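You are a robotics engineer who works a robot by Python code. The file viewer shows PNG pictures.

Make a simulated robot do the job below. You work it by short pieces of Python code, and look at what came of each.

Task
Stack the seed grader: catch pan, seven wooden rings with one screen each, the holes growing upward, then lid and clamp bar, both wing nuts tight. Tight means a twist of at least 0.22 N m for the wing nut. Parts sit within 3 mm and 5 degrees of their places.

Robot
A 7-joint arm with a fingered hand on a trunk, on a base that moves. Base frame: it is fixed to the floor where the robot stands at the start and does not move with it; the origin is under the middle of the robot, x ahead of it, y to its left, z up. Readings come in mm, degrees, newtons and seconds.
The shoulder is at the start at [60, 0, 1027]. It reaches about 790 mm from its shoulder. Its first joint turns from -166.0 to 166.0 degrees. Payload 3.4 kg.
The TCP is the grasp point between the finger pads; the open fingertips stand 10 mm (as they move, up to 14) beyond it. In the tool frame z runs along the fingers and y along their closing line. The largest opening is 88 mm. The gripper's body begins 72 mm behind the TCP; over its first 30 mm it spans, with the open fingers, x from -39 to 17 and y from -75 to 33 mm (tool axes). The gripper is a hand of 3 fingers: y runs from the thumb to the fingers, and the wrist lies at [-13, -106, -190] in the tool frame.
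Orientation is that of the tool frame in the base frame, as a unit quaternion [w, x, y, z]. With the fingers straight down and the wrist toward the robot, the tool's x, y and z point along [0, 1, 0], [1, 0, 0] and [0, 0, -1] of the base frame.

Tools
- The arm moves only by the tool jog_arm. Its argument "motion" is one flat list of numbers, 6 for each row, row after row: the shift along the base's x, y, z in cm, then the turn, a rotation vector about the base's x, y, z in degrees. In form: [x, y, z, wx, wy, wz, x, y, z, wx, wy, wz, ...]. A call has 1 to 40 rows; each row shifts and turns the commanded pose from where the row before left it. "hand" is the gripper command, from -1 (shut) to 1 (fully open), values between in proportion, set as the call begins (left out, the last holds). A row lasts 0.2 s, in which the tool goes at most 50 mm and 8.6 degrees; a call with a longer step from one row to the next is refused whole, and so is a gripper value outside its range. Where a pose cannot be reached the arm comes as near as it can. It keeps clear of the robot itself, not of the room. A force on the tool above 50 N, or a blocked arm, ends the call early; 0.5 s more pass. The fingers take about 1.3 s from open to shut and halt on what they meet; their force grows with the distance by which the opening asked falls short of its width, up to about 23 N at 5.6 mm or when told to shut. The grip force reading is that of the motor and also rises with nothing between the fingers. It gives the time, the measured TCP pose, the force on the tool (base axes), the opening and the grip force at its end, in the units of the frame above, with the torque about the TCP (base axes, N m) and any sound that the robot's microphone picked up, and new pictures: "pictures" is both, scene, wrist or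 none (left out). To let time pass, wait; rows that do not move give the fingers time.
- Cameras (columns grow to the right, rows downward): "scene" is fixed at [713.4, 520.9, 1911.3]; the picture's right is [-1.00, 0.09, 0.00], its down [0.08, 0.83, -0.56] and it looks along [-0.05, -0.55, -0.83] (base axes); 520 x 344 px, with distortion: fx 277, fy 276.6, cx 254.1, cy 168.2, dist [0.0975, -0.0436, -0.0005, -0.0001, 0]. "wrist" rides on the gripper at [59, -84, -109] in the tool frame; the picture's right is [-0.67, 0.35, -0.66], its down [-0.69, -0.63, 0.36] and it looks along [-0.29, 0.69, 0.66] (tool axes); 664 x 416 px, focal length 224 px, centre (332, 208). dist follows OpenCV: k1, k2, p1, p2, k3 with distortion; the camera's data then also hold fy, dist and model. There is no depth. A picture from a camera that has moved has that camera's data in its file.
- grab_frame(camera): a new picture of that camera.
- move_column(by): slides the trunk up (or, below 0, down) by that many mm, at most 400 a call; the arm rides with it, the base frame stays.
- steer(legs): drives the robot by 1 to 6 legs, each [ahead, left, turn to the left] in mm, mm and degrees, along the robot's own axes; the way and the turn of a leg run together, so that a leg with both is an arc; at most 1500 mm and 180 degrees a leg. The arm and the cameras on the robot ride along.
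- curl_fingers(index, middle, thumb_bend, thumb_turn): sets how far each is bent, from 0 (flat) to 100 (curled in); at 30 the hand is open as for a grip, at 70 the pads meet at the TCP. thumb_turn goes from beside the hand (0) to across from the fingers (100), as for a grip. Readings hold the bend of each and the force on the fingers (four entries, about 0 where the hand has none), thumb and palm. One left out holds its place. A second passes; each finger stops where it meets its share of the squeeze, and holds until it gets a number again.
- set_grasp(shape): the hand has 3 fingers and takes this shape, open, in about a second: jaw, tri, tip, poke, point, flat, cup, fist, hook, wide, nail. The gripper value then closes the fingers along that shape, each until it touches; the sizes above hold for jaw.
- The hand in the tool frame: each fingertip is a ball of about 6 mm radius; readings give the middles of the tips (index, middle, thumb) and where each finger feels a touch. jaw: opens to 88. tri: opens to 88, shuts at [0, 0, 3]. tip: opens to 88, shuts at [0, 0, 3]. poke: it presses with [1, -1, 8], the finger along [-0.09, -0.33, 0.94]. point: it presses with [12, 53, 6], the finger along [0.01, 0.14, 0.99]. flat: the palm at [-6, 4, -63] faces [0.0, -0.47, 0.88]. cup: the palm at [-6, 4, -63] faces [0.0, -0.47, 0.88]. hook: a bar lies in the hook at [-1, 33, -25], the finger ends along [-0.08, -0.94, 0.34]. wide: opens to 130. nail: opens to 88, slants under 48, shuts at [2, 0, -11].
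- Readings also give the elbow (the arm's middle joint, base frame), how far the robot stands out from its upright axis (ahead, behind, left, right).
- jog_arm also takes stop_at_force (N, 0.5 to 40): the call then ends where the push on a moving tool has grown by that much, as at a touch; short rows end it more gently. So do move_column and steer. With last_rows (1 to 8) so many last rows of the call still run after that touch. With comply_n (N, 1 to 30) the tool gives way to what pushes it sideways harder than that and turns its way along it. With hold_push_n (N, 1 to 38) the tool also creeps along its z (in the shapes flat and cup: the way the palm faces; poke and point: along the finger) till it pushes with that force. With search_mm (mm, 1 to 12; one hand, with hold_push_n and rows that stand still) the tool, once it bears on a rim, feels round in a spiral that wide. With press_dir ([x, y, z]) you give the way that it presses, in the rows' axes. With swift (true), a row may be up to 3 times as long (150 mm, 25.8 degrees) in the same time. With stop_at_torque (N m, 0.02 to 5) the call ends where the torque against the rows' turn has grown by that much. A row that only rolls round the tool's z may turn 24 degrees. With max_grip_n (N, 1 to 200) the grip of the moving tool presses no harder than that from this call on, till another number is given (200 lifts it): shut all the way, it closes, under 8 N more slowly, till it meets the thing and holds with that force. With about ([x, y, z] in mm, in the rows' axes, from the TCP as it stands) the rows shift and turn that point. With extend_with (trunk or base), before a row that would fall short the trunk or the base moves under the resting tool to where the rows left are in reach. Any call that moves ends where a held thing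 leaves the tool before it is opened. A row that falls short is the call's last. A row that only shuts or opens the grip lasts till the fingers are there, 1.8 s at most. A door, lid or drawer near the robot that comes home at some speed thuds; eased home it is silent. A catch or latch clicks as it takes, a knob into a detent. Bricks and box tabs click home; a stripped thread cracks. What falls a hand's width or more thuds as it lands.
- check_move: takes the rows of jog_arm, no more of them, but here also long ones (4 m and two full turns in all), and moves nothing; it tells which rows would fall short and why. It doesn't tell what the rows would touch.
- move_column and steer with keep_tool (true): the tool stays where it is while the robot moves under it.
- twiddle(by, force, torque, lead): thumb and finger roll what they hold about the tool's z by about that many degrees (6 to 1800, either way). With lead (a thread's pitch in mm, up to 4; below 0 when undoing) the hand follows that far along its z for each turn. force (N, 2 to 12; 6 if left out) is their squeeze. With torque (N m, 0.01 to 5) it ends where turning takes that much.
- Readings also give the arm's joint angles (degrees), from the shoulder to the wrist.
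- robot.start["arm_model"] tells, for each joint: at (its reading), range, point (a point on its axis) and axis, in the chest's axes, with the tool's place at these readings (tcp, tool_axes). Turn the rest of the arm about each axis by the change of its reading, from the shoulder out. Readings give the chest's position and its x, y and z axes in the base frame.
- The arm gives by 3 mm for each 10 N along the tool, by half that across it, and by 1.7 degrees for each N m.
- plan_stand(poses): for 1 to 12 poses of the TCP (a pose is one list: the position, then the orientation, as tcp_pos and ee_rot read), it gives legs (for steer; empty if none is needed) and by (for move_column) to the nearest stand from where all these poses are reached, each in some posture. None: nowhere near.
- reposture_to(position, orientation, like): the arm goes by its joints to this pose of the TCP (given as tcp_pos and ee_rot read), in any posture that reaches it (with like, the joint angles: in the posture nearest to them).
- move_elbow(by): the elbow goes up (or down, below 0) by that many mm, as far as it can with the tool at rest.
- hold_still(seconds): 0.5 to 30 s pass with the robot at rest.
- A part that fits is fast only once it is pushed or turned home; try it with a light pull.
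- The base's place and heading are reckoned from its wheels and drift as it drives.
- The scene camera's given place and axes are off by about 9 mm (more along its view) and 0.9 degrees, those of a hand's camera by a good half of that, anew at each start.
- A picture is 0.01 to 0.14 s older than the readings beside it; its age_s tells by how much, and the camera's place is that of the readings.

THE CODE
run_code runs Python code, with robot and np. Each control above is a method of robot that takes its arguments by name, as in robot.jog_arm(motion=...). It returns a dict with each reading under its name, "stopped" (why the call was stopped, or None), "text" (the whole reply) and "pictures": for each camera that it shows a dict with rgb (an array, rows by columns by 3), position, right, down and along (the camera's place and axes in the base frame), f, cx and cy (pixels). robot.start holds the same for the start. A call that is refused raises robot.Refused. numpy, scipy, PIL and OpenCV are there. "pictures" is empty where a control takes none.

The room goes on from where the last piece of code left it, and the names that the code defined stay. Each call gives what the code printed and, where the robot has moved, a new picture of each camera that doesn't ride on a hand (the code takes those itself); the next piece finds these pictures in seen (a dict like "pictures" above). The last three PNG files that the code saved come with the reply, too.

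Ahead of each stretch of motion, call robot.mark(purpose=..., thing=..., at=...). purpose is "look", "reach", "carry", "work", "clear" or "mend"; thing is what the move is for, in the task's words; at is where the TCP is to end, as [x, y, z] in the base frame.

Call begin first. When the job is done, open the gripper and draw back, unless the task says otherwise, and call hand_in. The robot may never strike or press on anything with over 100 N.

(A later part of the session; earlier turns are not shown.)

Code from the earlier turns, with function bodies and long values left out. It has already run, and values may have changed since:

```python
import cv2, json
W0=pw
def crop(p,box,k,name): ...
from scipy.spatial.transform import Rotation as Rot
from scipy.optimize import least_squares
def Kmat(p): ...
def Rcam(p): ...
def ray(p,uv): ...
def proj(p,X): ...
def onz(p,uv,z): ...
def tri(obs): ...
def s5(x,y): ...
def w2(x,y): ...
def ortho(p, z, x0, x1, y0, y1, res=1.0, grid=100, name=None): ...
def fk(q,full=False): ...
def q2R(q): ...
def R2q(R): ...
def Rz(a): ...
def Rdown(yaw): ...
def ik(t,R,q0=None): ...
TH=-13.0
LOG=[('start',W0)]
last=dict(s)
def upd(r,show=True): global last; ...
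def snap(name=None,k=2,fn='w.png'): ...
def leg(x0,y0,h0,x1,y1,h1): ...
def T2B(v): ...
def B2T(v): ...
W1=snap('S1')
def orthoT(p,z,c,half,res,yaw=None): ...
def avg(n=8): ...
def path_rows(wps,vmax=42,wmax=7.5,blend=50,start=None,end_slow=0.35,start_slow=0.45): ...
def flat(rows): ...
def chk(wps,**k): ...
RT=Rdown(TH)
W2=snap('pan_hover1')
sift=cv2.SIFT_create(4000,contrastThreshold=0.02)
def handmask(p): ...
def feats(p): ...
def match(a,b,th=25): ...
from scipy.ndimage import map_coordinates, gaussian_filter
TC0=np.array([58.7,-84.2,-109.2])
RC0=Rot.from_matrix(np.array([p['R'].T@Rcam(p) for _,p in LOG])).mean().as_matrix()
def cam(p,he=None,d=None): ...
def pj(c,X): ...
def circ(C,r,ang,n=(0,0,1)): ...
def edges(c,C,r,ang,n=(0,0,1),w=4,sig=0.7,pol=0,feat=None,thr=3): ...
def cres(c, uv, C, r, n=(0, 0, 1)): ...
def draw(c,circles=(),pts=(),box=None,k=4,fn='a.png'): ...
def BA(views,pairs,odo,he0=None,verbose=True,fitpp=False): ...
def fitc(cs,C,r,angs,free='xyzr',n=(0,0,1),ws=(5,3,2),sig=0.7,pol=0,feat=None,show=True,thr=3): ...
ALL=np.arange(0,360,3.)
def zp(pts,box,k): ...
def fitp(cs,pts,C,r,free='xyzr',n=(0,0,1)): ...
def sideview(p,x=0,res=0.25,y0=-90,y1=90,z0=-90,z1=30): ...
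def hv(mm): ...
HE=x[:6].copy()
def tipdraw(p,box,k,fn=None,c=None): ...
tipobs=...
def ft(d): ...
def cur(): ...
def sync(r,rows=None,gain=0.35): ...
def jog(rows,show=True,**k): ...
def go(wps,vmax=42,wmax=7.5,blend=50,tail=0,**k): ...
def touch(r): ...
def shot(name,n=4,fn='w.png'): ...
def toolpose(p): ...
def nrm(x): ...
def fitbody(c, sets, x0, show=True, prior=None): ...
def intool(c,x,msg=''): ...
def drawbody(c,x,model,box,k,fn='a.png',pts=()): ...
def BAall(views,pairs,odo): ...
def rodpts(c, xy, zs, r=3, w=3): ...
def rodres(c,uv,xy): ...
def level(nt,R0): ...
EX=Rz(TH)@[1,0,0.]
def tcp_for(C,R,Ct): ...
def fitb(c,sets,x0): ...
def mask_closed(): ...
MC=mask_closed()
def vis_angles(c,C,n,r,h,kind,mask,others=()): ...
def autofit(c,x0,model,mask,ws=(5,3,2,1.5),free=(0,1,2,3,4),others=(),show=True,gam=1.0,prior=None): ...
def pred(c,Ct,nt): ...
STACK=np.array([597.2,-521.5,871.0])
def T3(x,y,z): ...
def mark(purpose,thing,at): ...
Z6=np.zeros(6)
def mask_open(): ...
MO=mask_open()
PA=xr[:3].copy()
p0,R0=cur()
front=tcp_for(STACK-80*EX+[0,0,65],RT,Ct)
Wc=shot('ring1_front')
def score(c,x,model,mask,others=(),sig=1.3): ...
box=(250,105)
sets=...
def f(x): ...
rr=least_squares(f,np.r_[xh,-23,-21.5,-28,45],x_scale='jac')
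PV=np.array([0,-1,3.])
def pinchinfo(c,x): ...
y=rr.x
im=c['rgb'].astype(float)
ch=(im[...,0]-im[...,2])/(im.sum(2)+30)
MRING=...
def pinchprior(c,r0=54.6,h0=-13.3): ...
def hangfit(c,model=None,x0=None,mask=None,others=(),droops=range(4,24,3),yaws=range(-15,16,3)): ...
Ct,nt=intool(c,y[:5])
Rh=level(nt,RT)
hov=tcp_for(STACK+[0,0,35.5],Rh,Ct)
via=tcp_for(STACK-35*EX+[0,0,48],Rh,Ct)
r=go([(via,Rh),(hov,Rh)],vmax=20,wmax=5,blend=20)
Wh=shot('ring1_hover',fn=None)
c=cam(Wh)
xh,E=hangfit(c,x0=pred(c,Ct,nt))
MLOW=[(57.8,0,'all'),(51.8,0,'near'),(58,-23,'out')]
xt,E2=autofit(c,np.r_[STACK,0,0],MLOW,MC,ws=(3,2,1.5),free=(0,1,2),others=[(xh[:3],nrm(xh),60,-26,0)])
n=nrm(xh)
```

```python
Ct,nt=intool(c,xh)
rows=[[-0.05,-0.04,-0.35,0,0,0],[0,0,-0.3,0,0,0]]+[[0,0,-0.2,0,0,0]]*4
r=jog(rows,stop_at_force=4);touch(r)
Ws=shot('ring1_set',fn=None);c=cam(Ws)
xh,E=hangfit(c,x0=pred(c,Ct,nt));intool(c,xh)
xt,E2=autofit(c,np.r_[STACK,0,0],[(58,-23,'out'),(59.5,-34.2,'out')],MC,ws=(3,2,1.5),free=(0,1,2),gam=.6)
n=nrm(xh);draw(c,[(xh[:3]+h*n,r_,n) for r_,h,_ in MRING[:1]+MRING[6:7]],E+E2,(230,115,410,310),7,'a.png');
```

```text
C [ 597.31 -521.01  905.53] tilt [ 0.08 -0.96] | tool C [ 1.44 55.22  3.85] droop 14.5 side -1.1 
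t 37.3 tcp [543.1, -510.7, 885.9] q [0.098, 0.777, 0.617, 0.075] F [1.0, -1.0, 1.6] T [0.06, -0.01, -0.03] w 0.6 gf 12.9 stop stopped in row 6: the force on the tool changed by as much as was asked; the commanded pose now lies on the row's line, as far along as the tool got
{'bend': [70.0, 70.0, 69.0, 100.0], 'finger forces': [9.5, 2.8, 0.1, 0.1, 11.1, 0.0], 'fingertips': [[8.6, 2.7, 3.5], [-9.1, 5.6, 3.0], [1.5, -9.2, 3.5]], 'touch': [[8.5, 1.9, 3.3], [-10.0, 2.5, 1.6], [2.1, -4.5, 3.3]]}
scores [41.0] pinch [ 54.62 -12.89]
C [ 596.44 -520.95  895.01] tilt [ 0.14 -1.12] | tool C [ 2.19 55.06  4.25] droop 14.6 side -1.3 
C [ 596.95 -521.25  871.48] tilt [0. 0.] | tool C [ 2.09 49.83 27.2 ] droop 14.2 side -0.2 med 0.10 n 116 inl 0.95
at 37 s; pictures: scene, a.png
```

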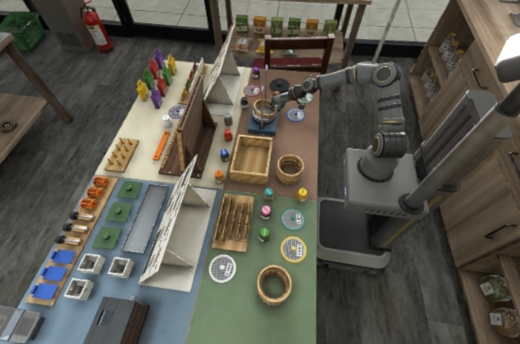

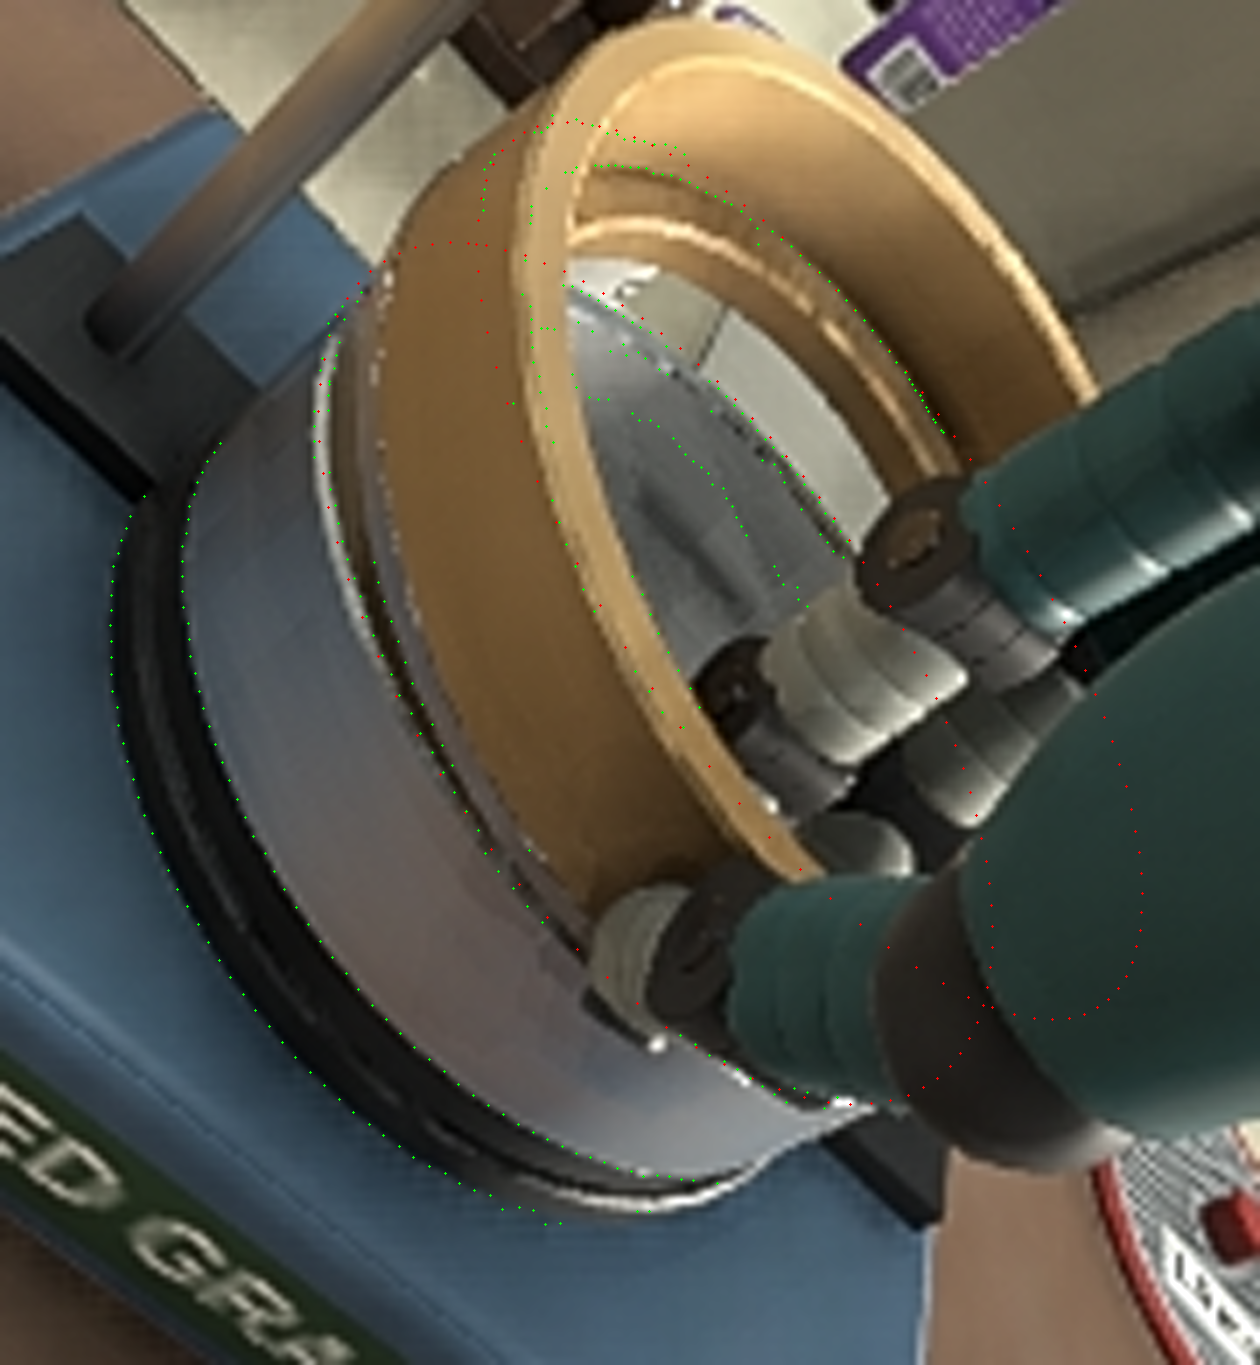

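```python
xh,E=hangfit(c,droops=range(-8,12,2),yaws=range(-8,9,2));Ct,nt=intool(c,xh)
n=nrm(xh);draw(c,[(xh[:3]+h*n,r_,n) for r_,h,_ in MRING[:1]+MRING[6:7]]+[(xt[:3],58)],E,(230,105,410,310),7,'a.png');
for a in (0,90,180,270):
    d=Rz(TH+a)@[1,0,0.];d=d-n*(d@n);d/=np.linalg.norm(d);X=xh[:3]-23*n+58*d;print(a,B2T(X-xt[:3]))
print(last['text'])
```

```text
scores [60.9, 60.9, 60.9, 60.9] pinch [ 54.62 -12.54]
C [ 592.78 -518.88  906.25] tilt [-12.53  -1.19] | tool C [ 3.35 53.92 -7.65] droop 2.3 side -4.1 
0 [56.9   2.11 24.29]
90 [-0.67 60.82 16.22]
180 [-56.59   3.8    0.37]
270 [  0.98 -54.91   8.43]
time_s: 37.3
tcp_pos: [543.1, -510.7, 885.9]
ee_rot: [0.098, 0.777, 0.617, 0.075]
contact_force: [1.0, -1.0, 1.6]
torque: [0.06, -0.01, -0.03]
grip_width: 0.6
grasp_force: 12.9
shape: jaw
bend: [70.0, 70.0, 69.0, 100.0]
finger forces: [9.5, 2.8, 0.1, 0.1, 11.1, 0.0]
fingertips: [[8.6, 2.7, 3.5], [-9.1, 5.6, 3.0], [1.5, -9.2, 3.5]]
touch: [[8.5, 1.9, 3.3], [-10.0, 2.5, 1.6], [2.1, -4.5, 3.3]]
joint angles: [-96.3, -49.4, -124.6, 97.2, 0.1, 12.7, -53.7]
elbow: [152.7, -346.9, 1181.3]
joints allow a turn about the tool's z of: [20.0, -80.0]
trunk travel left (down, up): [-500.0, 90.0]
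robot x, y, heading: [91.4, -123.6, -12.7]
stands out: [562.0, 279.0, 266.0, 341.0]
chest position: [90.9, -122.4, 1026.5]
chest axes: [[0.9743, -0.2253, 0.0003], [0.2253, 0.9743, 0.0002], [-0.0004, -0.0001, 1.0]]
stopped in row 6: the force on the tool changed by as much as was asked; the commanded pose now lies on the row's line, as far along as the tool got
at 37 s; pictures: a.png
```

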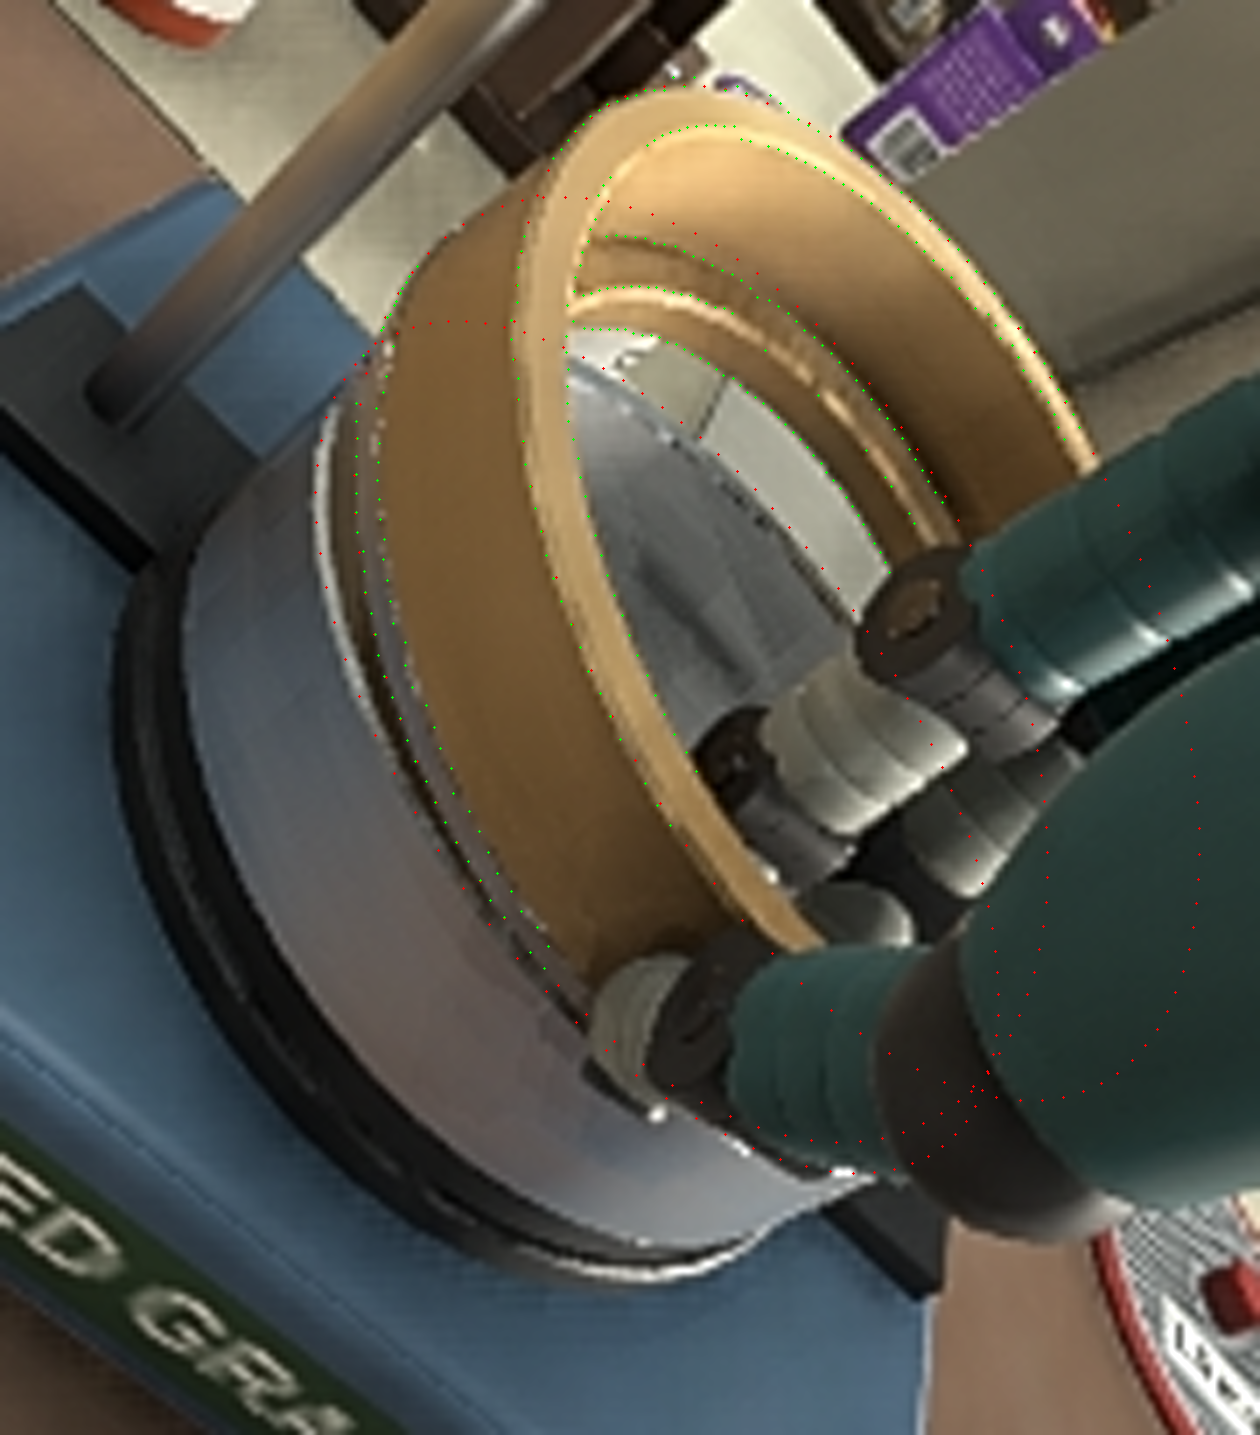

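```python
STACK=np.array([597.0,-521.3,871.3])
Rh=level(nt,c['R'])
tg=tcp_for(STACK+[0,0,24.2],Rh,Ct);print(tg-c['tcp'])
mark('mend','wooden ring 1',tg)
r=go([(tg,Rh)],vmax=5,wmax=3,tail=1);touch(r)
Ws=shot('ring1_set2',fn=None);c=cam(Ws)
xh,E=hangfit(c,droops=range(-8,12,2),yaws=range(-8,9,2));Ct,nt=intool(c,xh)
xt,E2=autofit(c,np.r_[STACK,0,0],[(58,-23,'out'),(59.5,-34.2,'out')],MC,ws=(3,2,1.5),free=(0,1,2),gam=.6)
n=nrm(xh);draw(c,[(xh[:3]+h*n,r_,n) for r_,h,_ in MRING[:1]+MRING[6:7]],E+E2,(210,105,410,310),6,'a.png');
```

```text
[ 0.91 -2.73  0.39]
t 39.3 tcp [544.5, -514.7, 885.1] q [0.038, 0.781, 0.623, -0.016] F [2.4, -2.3, 1.3] T [-0.05, -0.05, -0.07] w 0.1 gf 11.6 stop None
  err [ 0.65 -1.2  -0.89] [-0.01  0.01 -0.27] joints [-111.8, -42.1, -139.0, 89.7, -7.3, 22.8, -39.0] chest z 1027.0
{'bend': [70.0, 70.0, 68.0, 100.0], 'finger forces': [13.5, 3.4, 0.2, 0.0, 12.0, 0.1], 'fingertips': [[9.8, 3.0, 2.8], [-9.3, 4.5, 2.9], [2.8, -9.2, 2.4]], 'touch': [[10.7, -0.2, 2.6], [-11.1, 2.1, 3.0], [3.0, -6.2, 2.7]]}
scores [56.5, 56.5, 56.5, 56.5] pinch [ 54.57 -12.35]
C [ 596.47 -520.37  899.76] tilt [-4.73  3.49] | tool C [  4.47  52.6  -12.42] droop -3.1 side -1.7 
C [ 599.4  -523.    868.82] tilt [0. 0.] | tool C [ 4.77 54.8  18.69] droop 2.3 side -4.1 med 0.17 n 112 inl 0.96
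at 39 s; pictures: scene, a.png
```

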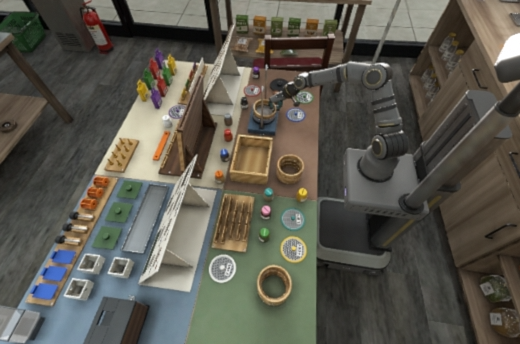

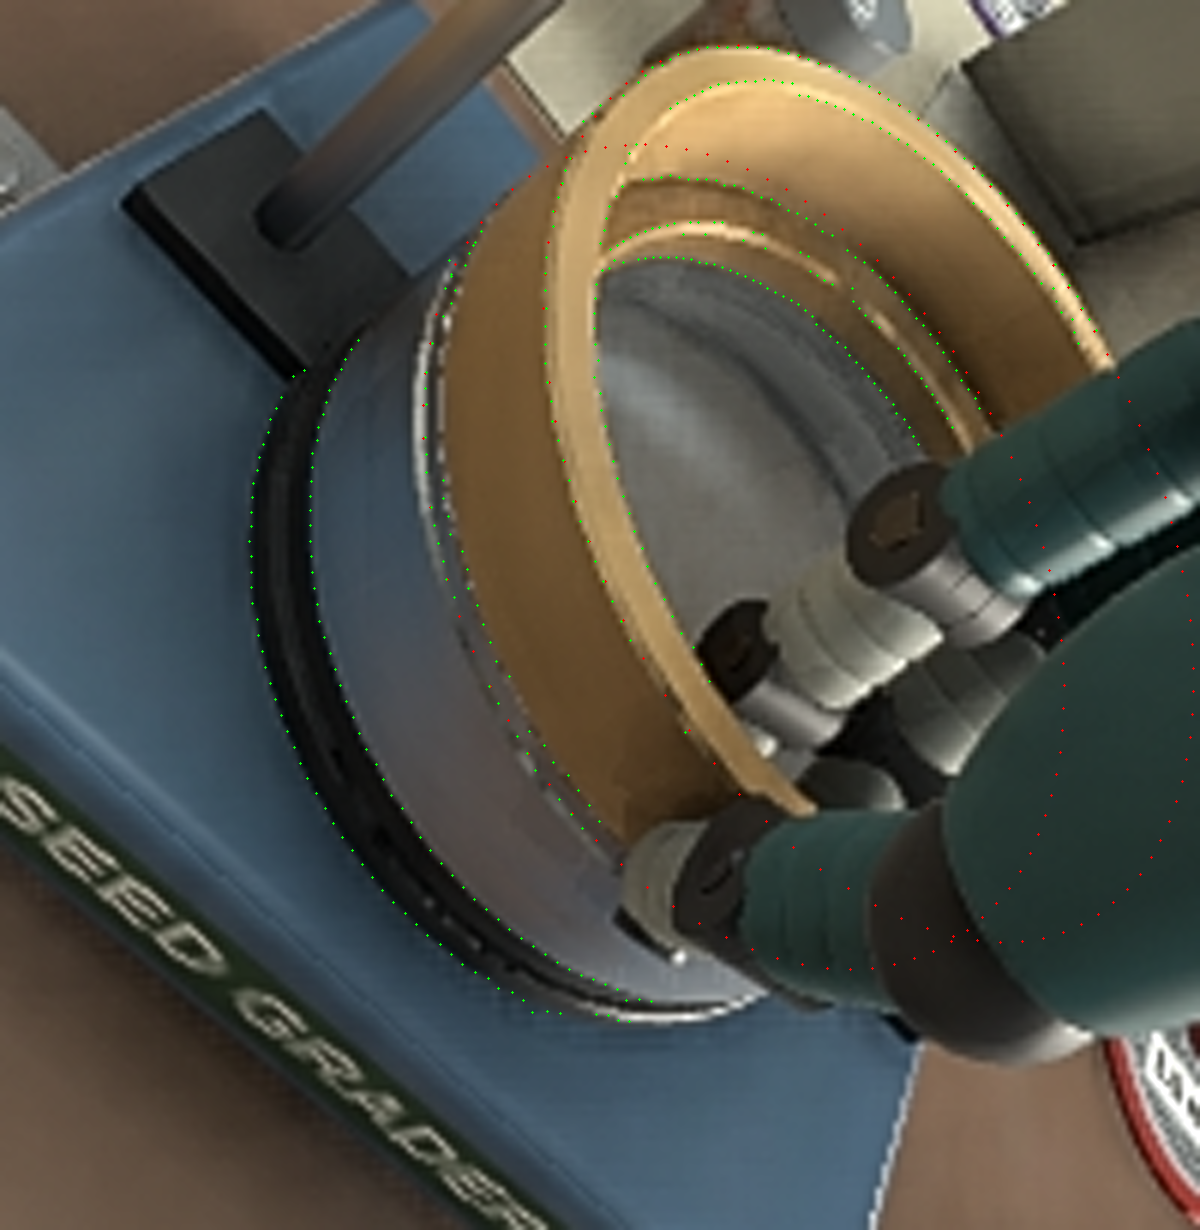

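```python
mark('clear','wooden ring 1',cur()[0])
r=jog([Z6],hand=hv(28));touch(r)
Ws=shot('ring1_free',fn=None);c=cam(Ws)
xh,E=autofit(c,np.r_[STACK+[1,-1,22],0,0],MRING,MO,ws=(5,3,2,1.5,1.2))
xt,E2=autofit(c,np.r_[STACK,0,0],[(58,-23,'out'),(59.5,-34.2,'out')],MO,ws=(3,2,1.5),free=(0,1,2),gam=.6)
n=nrm(xh);draw(c,[(xh[:3]+h*n,r_,n) for r_,h,_ in MRING[:1]+MRING[6:7]],E+E2,(210,105,410,310),6,'a.png');
```

```text
t 41.2 tcp [544.5, -514.6, 885.4] q [0.038, 0.78, 0.624, -0.016] F [-0.6, -0.8, -0.7] T [0.01, -0.02, 0.0] w 26.7 gf 0.1 stop None
{'bend': [57.0, 57.0, 58.0, 100.0], 'finger forces': [0.1, 0.0, 0.0, 0.0, 0.0, 0.0], 'fingertips': [[4.5, 20.4, 2.9], [-8.5, 20.3, 3.5], [1.5, -20.5, 3.1]]}
C [ 599.43 -522.75  892.87] tilt [-0.49 -0.18] | tool C [ 3.39 55.63 -5.28] droop 1.8 side -4.4 med 0.35 n 394 inl 0.76
C [ 598.88 -522.16  870.33] tilt [0. 0.] | tool C [ 5.44 54.07 17.13] droop 2.3 side -4.1 med 0.11 n 99 inl 1.00
at 41 s; pictures: scene, a.png
```

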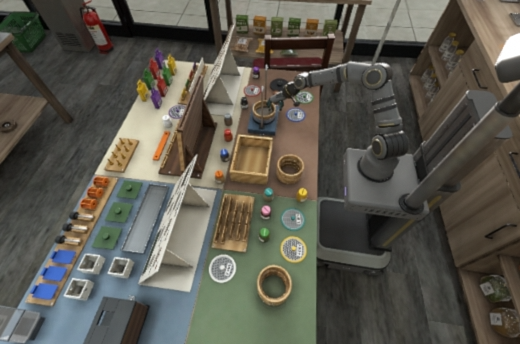

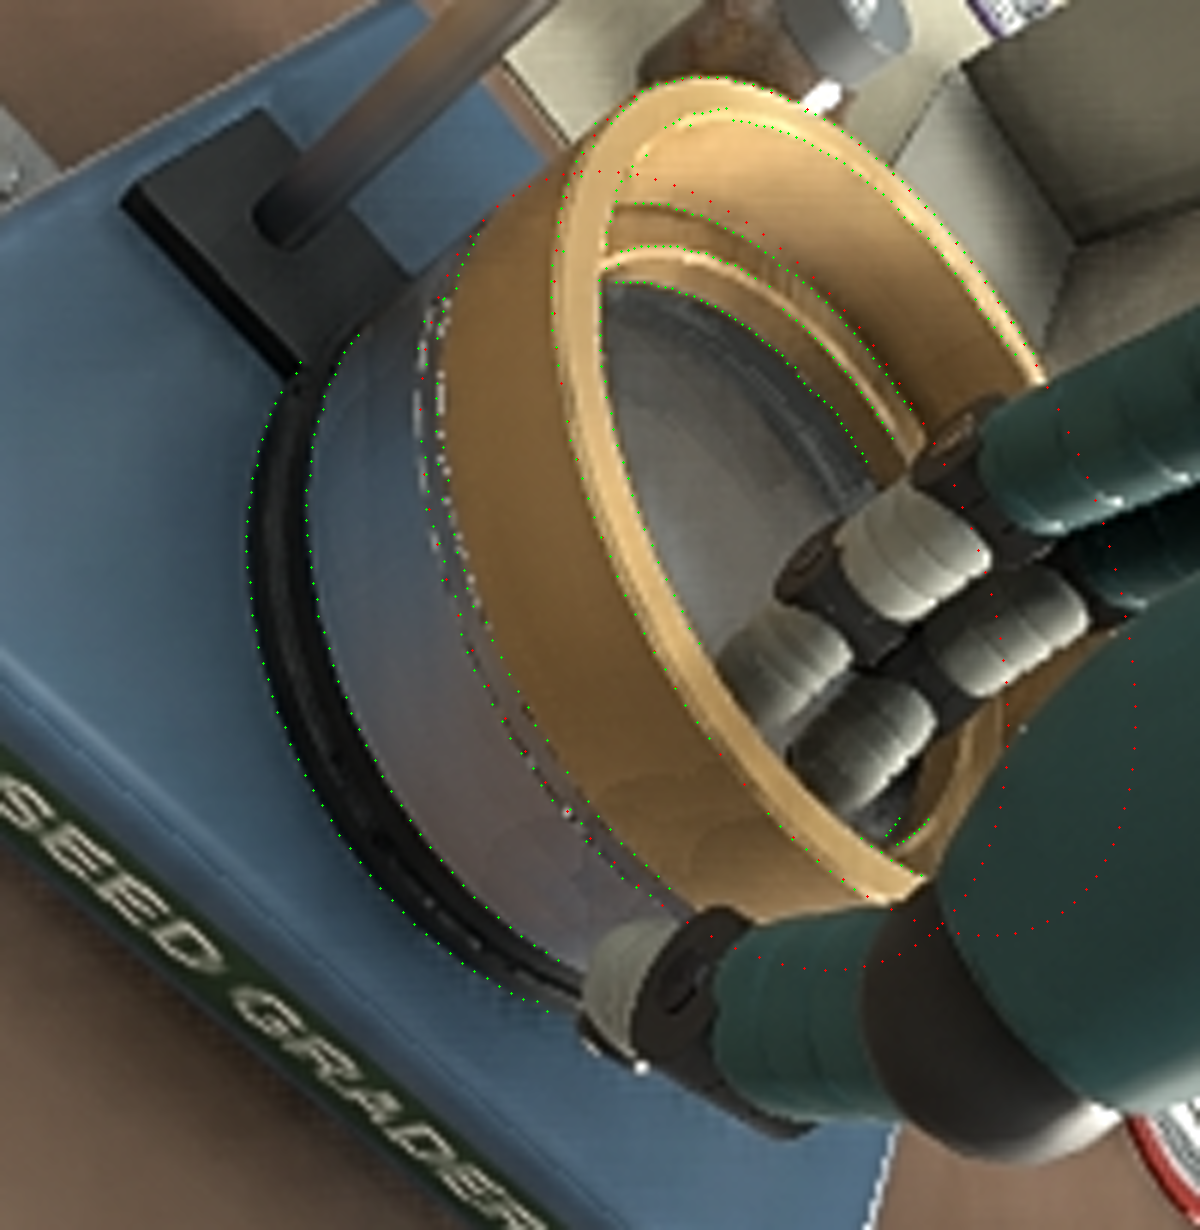

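```python
from scipy.sparse import coo_matrix
def fmask(p):
    m=handmask(p).copy();m&=MO;m&=MC
    if p.get('held',False): cv2.fillPoly(m,[np.array([[270,110],[400,110],[420,300],[270,300]])],0)
    return m
def feats(p):
    if 'kp2' not in p:
        g=cv2.cvtColor(p['rgb'],cv2.COLOR_RGB2GRAY);g=cv2.GaussianBlur(g,(0,0),0.5)
        k,d=sift.detectAndCompute(g,fmask(p));p['kp2']=np.array([x.pt for x in k])-0.25;p['des2']=d;p['sz']=np.array([x.size for x in k])
    return p['kp2'],p['des2']
def rays(c,uv):
    v=np.c_[(uv[:,0]-c['cx'])/c['f'],(uv[:,1]-c['cy'])/c['f'],np.ones(len(uv))]@np.array([c['right'],c['down'],c['along']]);return v/np.linalg.norm(v,axis=1)[:,None]
def tracks(views,th=2.5,maxsz=9):
    par={}
    def find(a):
        while par.setdefault(a,a)!=a: a=par[a]
        return a
    cs=[cam(p) for p in views]
    for i in range(len(views)):
        for j in range(i+1,len(views)):
            ka,da=feats(views[i]);kb,db=feats(views[j]);t=cs[j]['position']-cs[i]['position']
            mm=[m for m,n in cv2.BFMatcher().knnMatch(da,db,k=2) if m.distance<0.7*n.distance and views[i]['sz'][m.queryIdx]<maxsz]
            if not mm: continue
            a=rays(cs[i],ka[[m.queryIdx for m in mm]]);b=rays(cs[j],kb[[m.trainIdx for m in mm]])
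            nn=np.cross(t,a);nn/=np.linalg.norm(nn,axis=1)[:,None]+1e-9;e=abs((nn*b).sum(1))*224
            for m,ee in zip(mm,e):
                if ee<th+60/max(np.linalg.norm(t),10): par[find((i,m.queryIdx))]=find((j,m.trainIdx))
    T={}
    for k in list(par): T.setdefault(find(k),[]).append(k)
    out=[]
    for t in T.values():
        if len({i for i,_ in t})!=len(t): continue
        obs=[(i,views[i]['kp2'][k]) for i,k in t]
        A=np.eye(3)*1e-7;b=1e-7*(cs[obs[0][0]]['position']+1500*rays(cs[obs[0][0]],obs[0][1][None])[0])
        for i,u in obs: v=rays(cs[i],u[None])[0];M=np.eye(3)-np.outer(v,v);A=A+M;b=b+M@cs[i]['position']
        X=np.linalg.solve(A,b);base=np.ptp([cs[i]['position'] for i,_ in obs],axis=0).max()
        d=[(X-cs[i]['position'])@cs[i]['along'] for i,_ in obs]
        if min(d)<60 or base<25: continue
        if max(np.linalg.norm(pj(cs[i],X)-u) for i,u in obs)<4: out.append((X,obs))
    return out
def BA2(views,T,sp=0.55,sr=0.1):
    nv=len(views);vi=np.array([i for _,o in T for i,_ in o]);pi=np.array([k for k,(_,o) in enumerate(T) for _ in o]);U=np.array([u for _,o in T for _,u in o])
    X=np.array([t[0] for t in T]);x=np.r_[HE,np.zeros(6*nv)];TP=[toolpose(p) for p in views]
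    def camx(x,i):
        t,R=TP[i];d=x[6+6*i:12+6*i];R=Rot.from_rotvec(np.radians(d[3:])).as_matrix()@R
        return t+d[:3]+R@(TC0+x[:3]),R@Rot.from_rotvec(np.radians(x[3:6])).as_matrix()@RC0
    def res(x,X):
        C=[camx(x,i) for i in range(nv)];o=np.array([c[0] for c in C])[vi];R=np.array([c[1] for c in C])[vi]
        q=np.einsum('ni,nij->nj',X[pi]-o,R);return (223.6*q[:,:2]/q[:,2:]+[331.5,207.5]-U)
    def pri(x):
        R=[x[:6]/[4,4,6,.4,.4,.4],(x[6:].reshape(-1,6)/[sp,sp,sp,sr,sr,sr]).ravel()]
        for p,i,uv,sg in tipobs:
            c=cam(p,x[:6]);R.append((pj(c,c['tcp']+c['R']@np.array(p['tips'][i]))-uv)/(sg*2.5))
        return np.concatenate(R)
    for it in range(12):
        r=res(x,X);e=np.linalg.norm(r,axis=1)/0.3;w=1/0.3/np.sqrt(1+(e/2)**2)
        Jc=np.zeros((len(r),2,len(x)));p0=pri(x);Jp=np.zeros((len(p0),len(x)))
        for k in range(6):
            d=np.zeros(len(x));d[k]=1e-3;Jc[:,:,k]=(res(x+d,X)-r)/1e-3;Jp[:,k]=(pri(x+d)-p0)/1e-3
            d=np.zeros(len(x));d[6+k::6]=1e-3;Jc[np.arange(len(r)),:,6+6*vi+k]=(res(x+d,X)-r)/1e-3
        Jp[6:6+6*nv,6:]=np.diag(1/np.tile([sp,sp,sp,sr,sr,sr],nv))
        JX=np.stack([(res(x,X+np.eye(3)[k]*1e-2)-r)/1e-2 for k in range(3)],-1)
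        Jc*=w[:,None,None];JX*=w[:,None,None];rw=r*w[:,None]
        H=np.einsum('nai,naj->ij',Jc,Jc,optimize=True)+Jp.T@Jp;g=np.einsum('nai,na->i',Jc,rw)+Jp.T@p0
        V=np.zeros((len(X),3,3));np.add.at(V,pi,np.einsum('nai,naj->nij',JX,JX));V+=np.eye(3)*1e-6
        Wm=np.zeros((len(X),len(x),3));np.add.at(Wm,pi,np.einsum('nai,naj->nij',Jc,JX));gX=np.zeros((len(X),3));np.add.at(gX,pi,np.einsum('nai,na->ni',JX,rw))
        Vi=np.linalg.inv(V);WV=Wm@Vi;Sm=H-np.einsum('pik,pjk->ij',WV,Wm,optimize=True);gs=g-np.einsum('pik,pk->i',WV,gX)
        dx=-np.linalg.solve(Sm,gs);dX=-np.einsum('pij,pj->pi',Vi,gX+np.einsum('pik,i->pk',Wm,dx))
        dX*=np.minimum(1,150/(np.linalg.norm(dX,axis=1)+1e-9))[:,None];x=x+dx;X=X+dX
    print('tracks',len(T),'obs',len(U),'med',np.median(np.linalg.norm(res(x,X),axis=1)).round(3),'HE',x[:6],'sd',np.sqrt(np.diag(np.linalg.inv(Sm)))[:6])
    return x,X
for nm,p in LOG: p['held']=nm in('pan_grip','pan_carry','pan_hover_seat','pan_hover_seat2','pan_set','ring1_front','ring1_hover','ring1_set','ring1_set2','ring1_free','pan_touch')
VW=[p for nm,p in LOG[1:]];T=tracks(VW);x,X=BA2(VW,T)
for (nm,p),d in zip(LOG[1:],x[6:].reshape(-1,6)): print('%-16s'%nm,d)
```

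```text
tracks 478 obs 1451 med 0.194 HE [-1.95  0.44 10.29  0.1  -0.53 -0.09] sd [0.65 0.66 0.84 0.08 0.08 0.08]
S1               [-0.22 -0.3   0.16 -0.09  0.05  0.04]
pan_hover1       [-0.29  0.44 -0.35 -0.06  0.04 -0.02]
pan_hover2       [ 0.84  0.67 -0.14  0.05 -0.05  0.05]
pan_touch        [-0.14 -0.42  0.19  0.01 -0.04 -0.04]
pan_grip         [ 0.12  0.18  0.56 -0.   -0.02 -0.01]
pan_carry        [-0.7  -0.51  0.51 -0.02  0.1  -0.09]
pan_hover_seat   [-0.13  0.2  -0.49  0.06  0.12 -0.08]
pan_hover_seat2  [-0.3  -0.41 -0.16 -0.03  0.02 -0.  ]
pan_set          [ 1.13  0.32 -0.18 -0.02 -0.03  0.01]
ringA_hover      [ 0.24 -0.02 -0.49  0.11 -0.    0.02]
ring1_front      [-0.4  -0.85 -0.54 -0.02 -0.01  0.03]
ring1_hover      [-0.34  0.48  0.44  0.02  0.03  0.03]
ring1_set        [ 0.79 -0.33  0.01 -0.02  0.03  0.03]
ring1_set2       [-0.16  0.38  0.11  0.01 -0.07  0.02]
ring1_free       [-0.44  0.18  0.35  0.01 -0.08  0.01]
at 41 s; pictures: none, as the robot has not moved
```

```python
HE=x[:6].copy()
for p,d in zip(VW,x[6:].reshape(-1,6)): p['d']=d
_cam=cam
def cam(p,he=None,d=None): return _cam(p,he,p.get('d') if d is None else d)
V=dict(LOG)
for nm,m in (('pan_set',MC),('ring1_hover',MC),('ring1_set',MC),('ring1_set2',MC),('ring1_free',MO)):
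    autofit(cam(V[nm]),np.r_[STACK,0,0],[(58,-23,'out'),(59.5,-34.2,'out')],m,ws=(3,2,1.5),free=(0,1,2),gam=.6)
xh,E=autofit(cam(V['ring1_free']),np.r_[STACK+[1,-1,22],0,0],MRING,MO,ws=(3,2,1.5,1.2))
# blue screen
cs=[cam(V[k]) for k in ('pan_carry','ring1_front','pan_hover2')]
blue=lambda im:im[...,2]-0.5*(im[...,0]+im[...,1])
C,_=tri([(cs[0],w2(696,700)),(cs[1],w2(563,690))]);print(C)
xb,E=fitc(cs[:2],C,51,[ALL,ALL],ws=(4,2,1.5),feat=blue,pol=-1)
xb2,E2=fitc(cs[:2],xb[:3],xb[3]-6,[ALL,ALL],ws=(3,2,1.5),feat=blue,pol=1)
draw(cs[1],[(xb[:3],xb[3]),(xb2[:3],xb2[3])],[E[1],E2[1]],(230,280,335,410),9,'a.png');
crop(V['pan_touch'],(420,265,485,370),12,'b.png')
```

```text
C [ 597.7  -521.49  870.88] tilt [0. 0.] | tool C [-16.57  51.03   9.04] droop 18.1 side -5.7 med 0.22 n 117 inl 0.96
C [ 597.52 -521.35  871.8 ] tilt [0. 0.] | tool C [ 0.86 47.58 37.13] droop 14.1 side -0.2 med 0.12 n 114 inl 0.97
C [ 598.12 -521.84  870.72] tilt [0. 0.] | tool C [ 1.91 50.08 28.03] droop 14.2 side -0.2 med 0.10 n 116 inl 0.95
C [ 599.45 -522.82  868.28] tilt [0. 0.] | tool C [ 4.64 55.   19.43] droop 2.3 side -4.1 med 0.19 n 112 inl 0.96
C [ 598.67 -522.18  869.99] tilt [0. 0.] | tool C [ 5.33 54.3  17.9 ] droop 2.4 side -4.0 med 0.12 n 101 inl 1.00
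C [ 598.92 -522.59  892.97] tilt [-0.71 -0.08] | tool C [ 3.37 55.57 -4.96] droop 1.7 side -4.3 med 0.36 n 393 inl 0.75
[ 416.56 -546.27  803.96]
C [ 422.62 -552.18  802.69] r 50.28 tilt [0. 0.] med 0.10 n [120, 120] inl 1.00
C [ 422.67 -552.27  803.26] r 44.01 tilt [0. 0.] med 0.09 n [120, 120] inl 1.00
at 41 s; pictures: a.png, b.png
```

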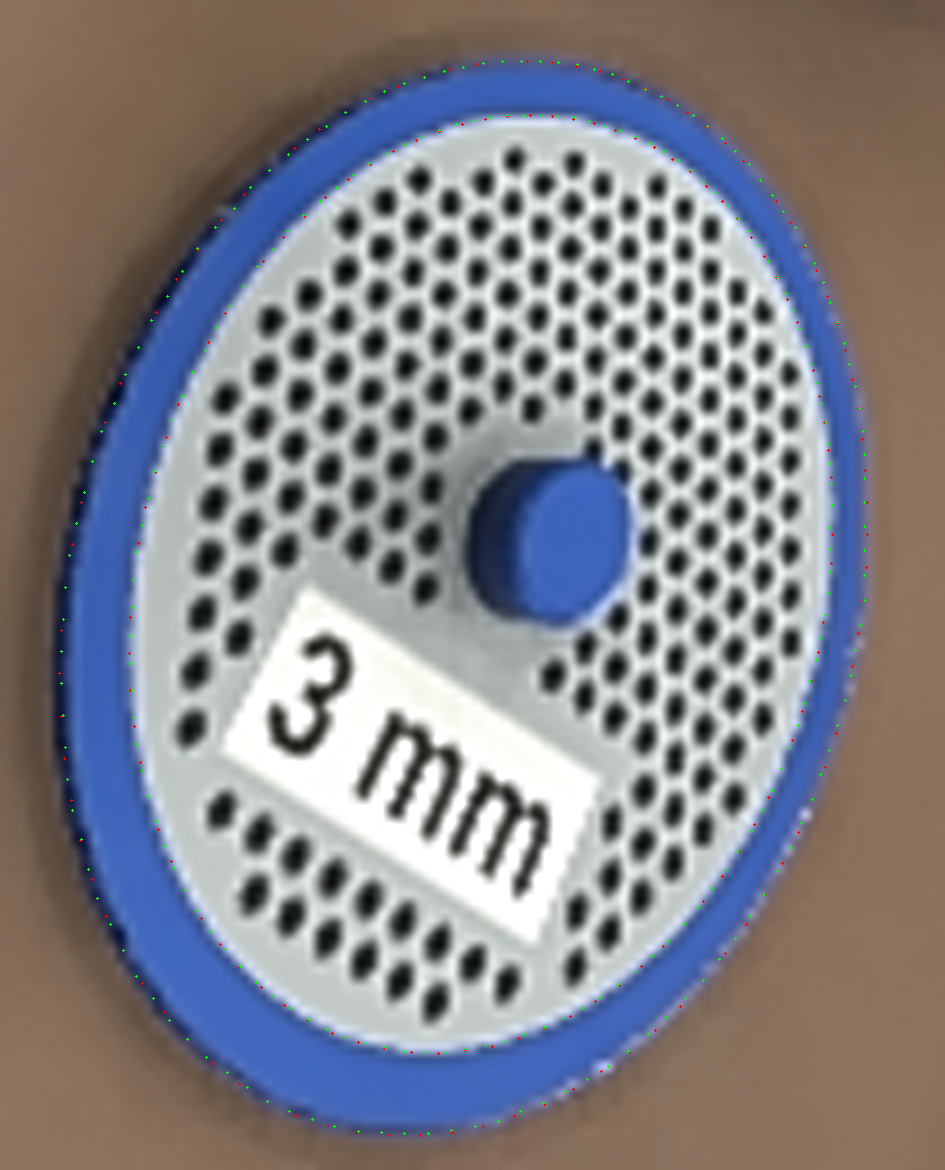

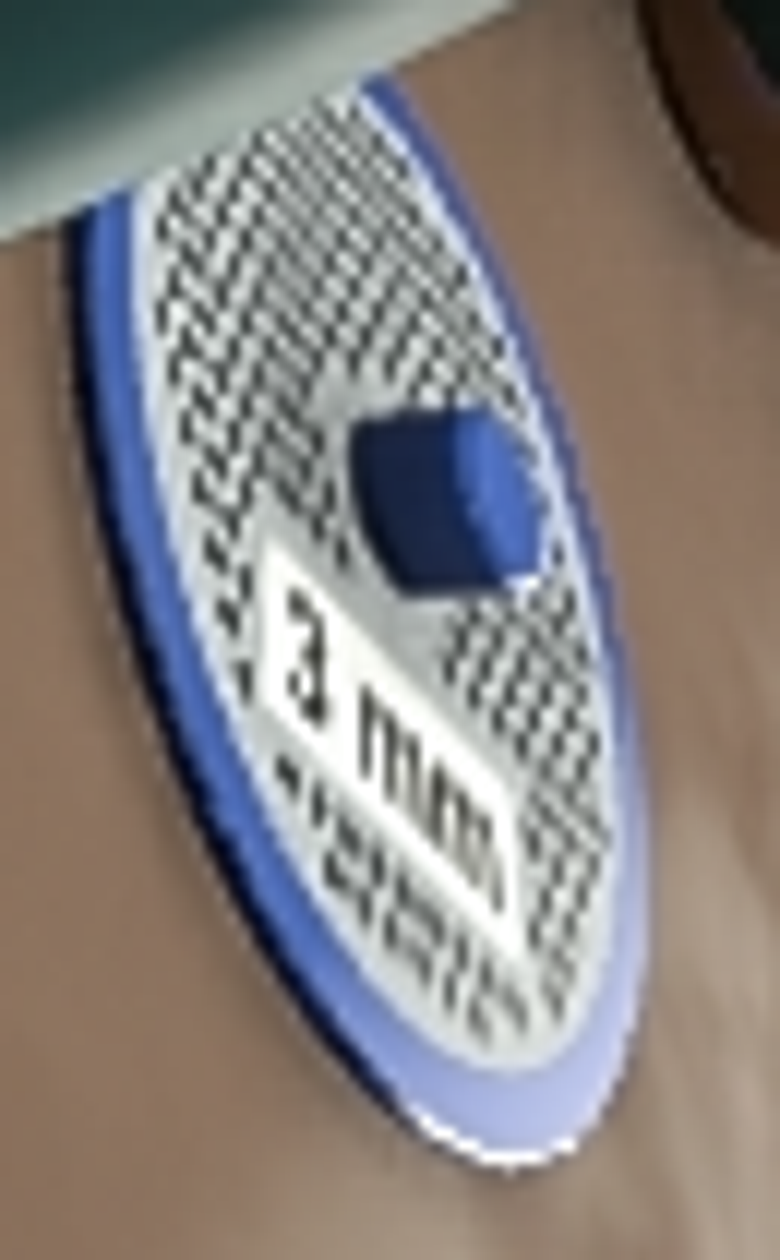

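```python
STACK=np.array([598.4,-522.1,870.2])
BL=xb2[:3].copy()
k1=zp([(522,530),(535,480),(585,457),(622,475),(634,520),(622,580),(575,625),(535,610)],(230,280),9)
k2=zp([(456,450),(475,408),(510,425),(540,490),(540,560),(520,578),(485,545)],(420,265),12)
fitp([cam(V['ring1_front']),cam(V['pan_touch'])],[k1,k2],BL+[0,0,12],7,'zr')
fitp([cam(V['pan_touch'])],[zp([(352,440),(360,510),(385,575),(410,594)],(420,265),12)],BL,7,'r')
ZS=803.2
def colf(col):
    col=np.array(col,float);col=col-col.mean();col/=np.linalg.norm(col);return lambda im:im@col
SC={}
def findscreen(p,C,half=75,w=None,show=True,fn=None):
    c=cam(p);best=None
    for dx in np.arange(-14,14.1,2):
        for dy in np.arange(-14,14.1,2):
            x=np.r_[C[0]+dx,C[1]+dy,ZS,0,0];sc=score(c,x,[(50,0,'all'),(44,0,'all')],w if w is not None else MO,sig=0.8)
            if best is None or sc>best[0]: best=(sc,x)
    x,E=autofit(c,best[1],[(50,0,'all'),(44,0,'all')],w if w is not None else MO,ws=(1.5,1.2),free=(0,1),show=show)
    return x[:3]
c=cam(V['ringA_hover']);C=onz(c,w2(394,163),ZS);SC['teal']=findscreen(V['ringA_hover'],C)
c=cam(W0)
for k,u in {'teal0':(339,273),'yellow':(255,180),'white':(406,104),'green0':(689,742)}.items(): SC[k]=findscreen(W0,onz(c,w2(*u),ZS))
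SC['red']=findscreen(W1,onz(cam(W1),w2(683,481),ZS));SC['blue']=BL
SC['purple']=onz(cam(W1),w2(668,289),ZS)
SC['green']=findscreen(W2,onz(cam(W2),w2(725,790),ZS),w=np.full((416,664),255,'u1'))
for k,v in SC.items(): print(k,v,B2T(v))
print('stack',B2T(STACK),'pileA',B2T(PA))
```

```text
pts C [ 422.67 -552.27  813.41] r 7.64 [0. 0.] res 0.41
pts C [ 422.67 -552.27  803.26] r 7.53 [0. 0.] res 0.18
C [531.03  48.83 803.2 ] tilt [0. 0.] | tool C [197.34 161.68 145.01] droop 0.2 side 0.1 med 0.22 n 300 inl 0.98
C [532.7   47.21 803.2 ] tilt [0. 0.] | tool C [273.58 258.62 444.82] droop 0.2 side -0.0 med 0.26 n 286 inl 1.00
C [550.25 172.74 803.2 ] tilt [0. 0.] | tool C [399.11 276.2  444.81] droop 0.2 side -0.0 med 0.27 n 319 inl 0.91
C [831.78 222.22 803.2 ] tilt [0. 0.] | tool C [448.52 557.74 445.82] droop 0.2 side -0.0 med 0.26 n 296 inl 0.98
C [ 350.11 -684.26  803.2 ] tilt [0. 0.] | tool C [-457.85   75.88  444.56] droop 0.2 side -0.0 med 0.14 n 219 inl 0.87
C [ 648.11 -768.15  803.2 ] tilt [0. 0.] | tool C [-277.09  415.55  445.76] droop 0.0 side -0.2 med 0.40 n 152 inl 0.76
C [ 352.82 -683.51  803.2 ] tilt [0. 0.] | tool C [-341.1     4.99  256.04] droop 0.1 side -0.0 med 0.14 n 170 inl 0.88
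teal [531.03  48.83 803.2 ] [506.43 167.03 803.2 ]
teal0 [532.7   47.21 803.2 ] [508.42 165.83 803.2 ]
yellow [550.25 172.74 803.2 ] [497.29 292.09 803.2 ]
white [831.78 222.22 803.2 ] [760.48 403.63 803.2 ]
green0 [ 350.11 -684.26  803.2 ] [ 495.06 -587.97  803.2 ]
red [ 648.11 -768.15  803.2 ] [ 804.29 -602.67  803.2 ]
blue [ 422.67 -552.27  803.26] [ 536.07 -443.03  803.26]
purple [1055.51 -623.18  803.2 ] [1168.65 -369.77  803.2 ]
green [ 352.82 -683.51  803.2 ] [ 497.53 -586.62  803.2 ]
stack [ 700.51 -374.11  870.2 ] pileA [540.59 -55.75 901.49]
at 41 s; pictures: none, as the robot has not moved
```

```python
RS=Rdown(TH+15)
p0,R0=cur()
gS=SC['teal']+RS@[1.5,0,0]+[0,0,9.6]
wps=[(p0-5*EX+[0,0,42],R0),(T3(570,-270,945),RT),(T3(510,60,925),Rdown(TH+12)),(gS+[0,0,42],RS)]
t=chk(wps+[(gS,RS)])
if 'every row' in t:
    mark('reach','1 mm screen',gS)
    r=go(wps,blend=45,hand=hv(34))
    W=shot('teal_hover');c=cam(W)
    MSC=[(50,0,'far'),(44,0,'all'),(50,-3,'out')]
    x,E=autofit(c,np.r_[SC['teal'],0,0],MSC,MO,ws=(3,2,1.5),free=(0,1))
    x2,E=autofit(c,x,MSC,MO,ws=(2,1.5),free=(0,1,2))
    drawbody(c,x,[m[:2] for m in MSC]+[(7.5,10)],(220,170,380,340),7,'a.png',E);
```

```text
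18 rows: every row is in reach
fingertips at the last pose, as now bent (base frame): [[551.0, 57.0, 810.0], [551.0, 43.0, 809.0], [511.0, 51.0, 810.0]]
t 45.8 tcp [531.3, 51.3, 853.6] q [-0.001, 0.695, 0.719, 0.001] F [0.1, -0.8, -0.5] T [0.0, -0.03, 0.02] w 32.3 gf 0.1 stop None
  err [ 0.33  0.98 -1.2 ] [ 0.16  0.   -0.06] joints [-32.3, 16.5, 12.9, 125.9, -78.7, 20.6, 100.6] chest z 1026.8
C [530.77  46.18 803.2 ] tilt [0. 0.] | tool C [-4.5  -0.42 51.59] droop -0.0 side 0.2 med 0.34 n 301 inl 0.88
C [530.45  46.35 803.86] tilt [0. 0.] | tool C [-4.31 -0.73 50.93] droop -0.0 side 0.2 med 0.19 n 301 inl 0.87
at 46 s; pictures: scene, w.png, a.png
```

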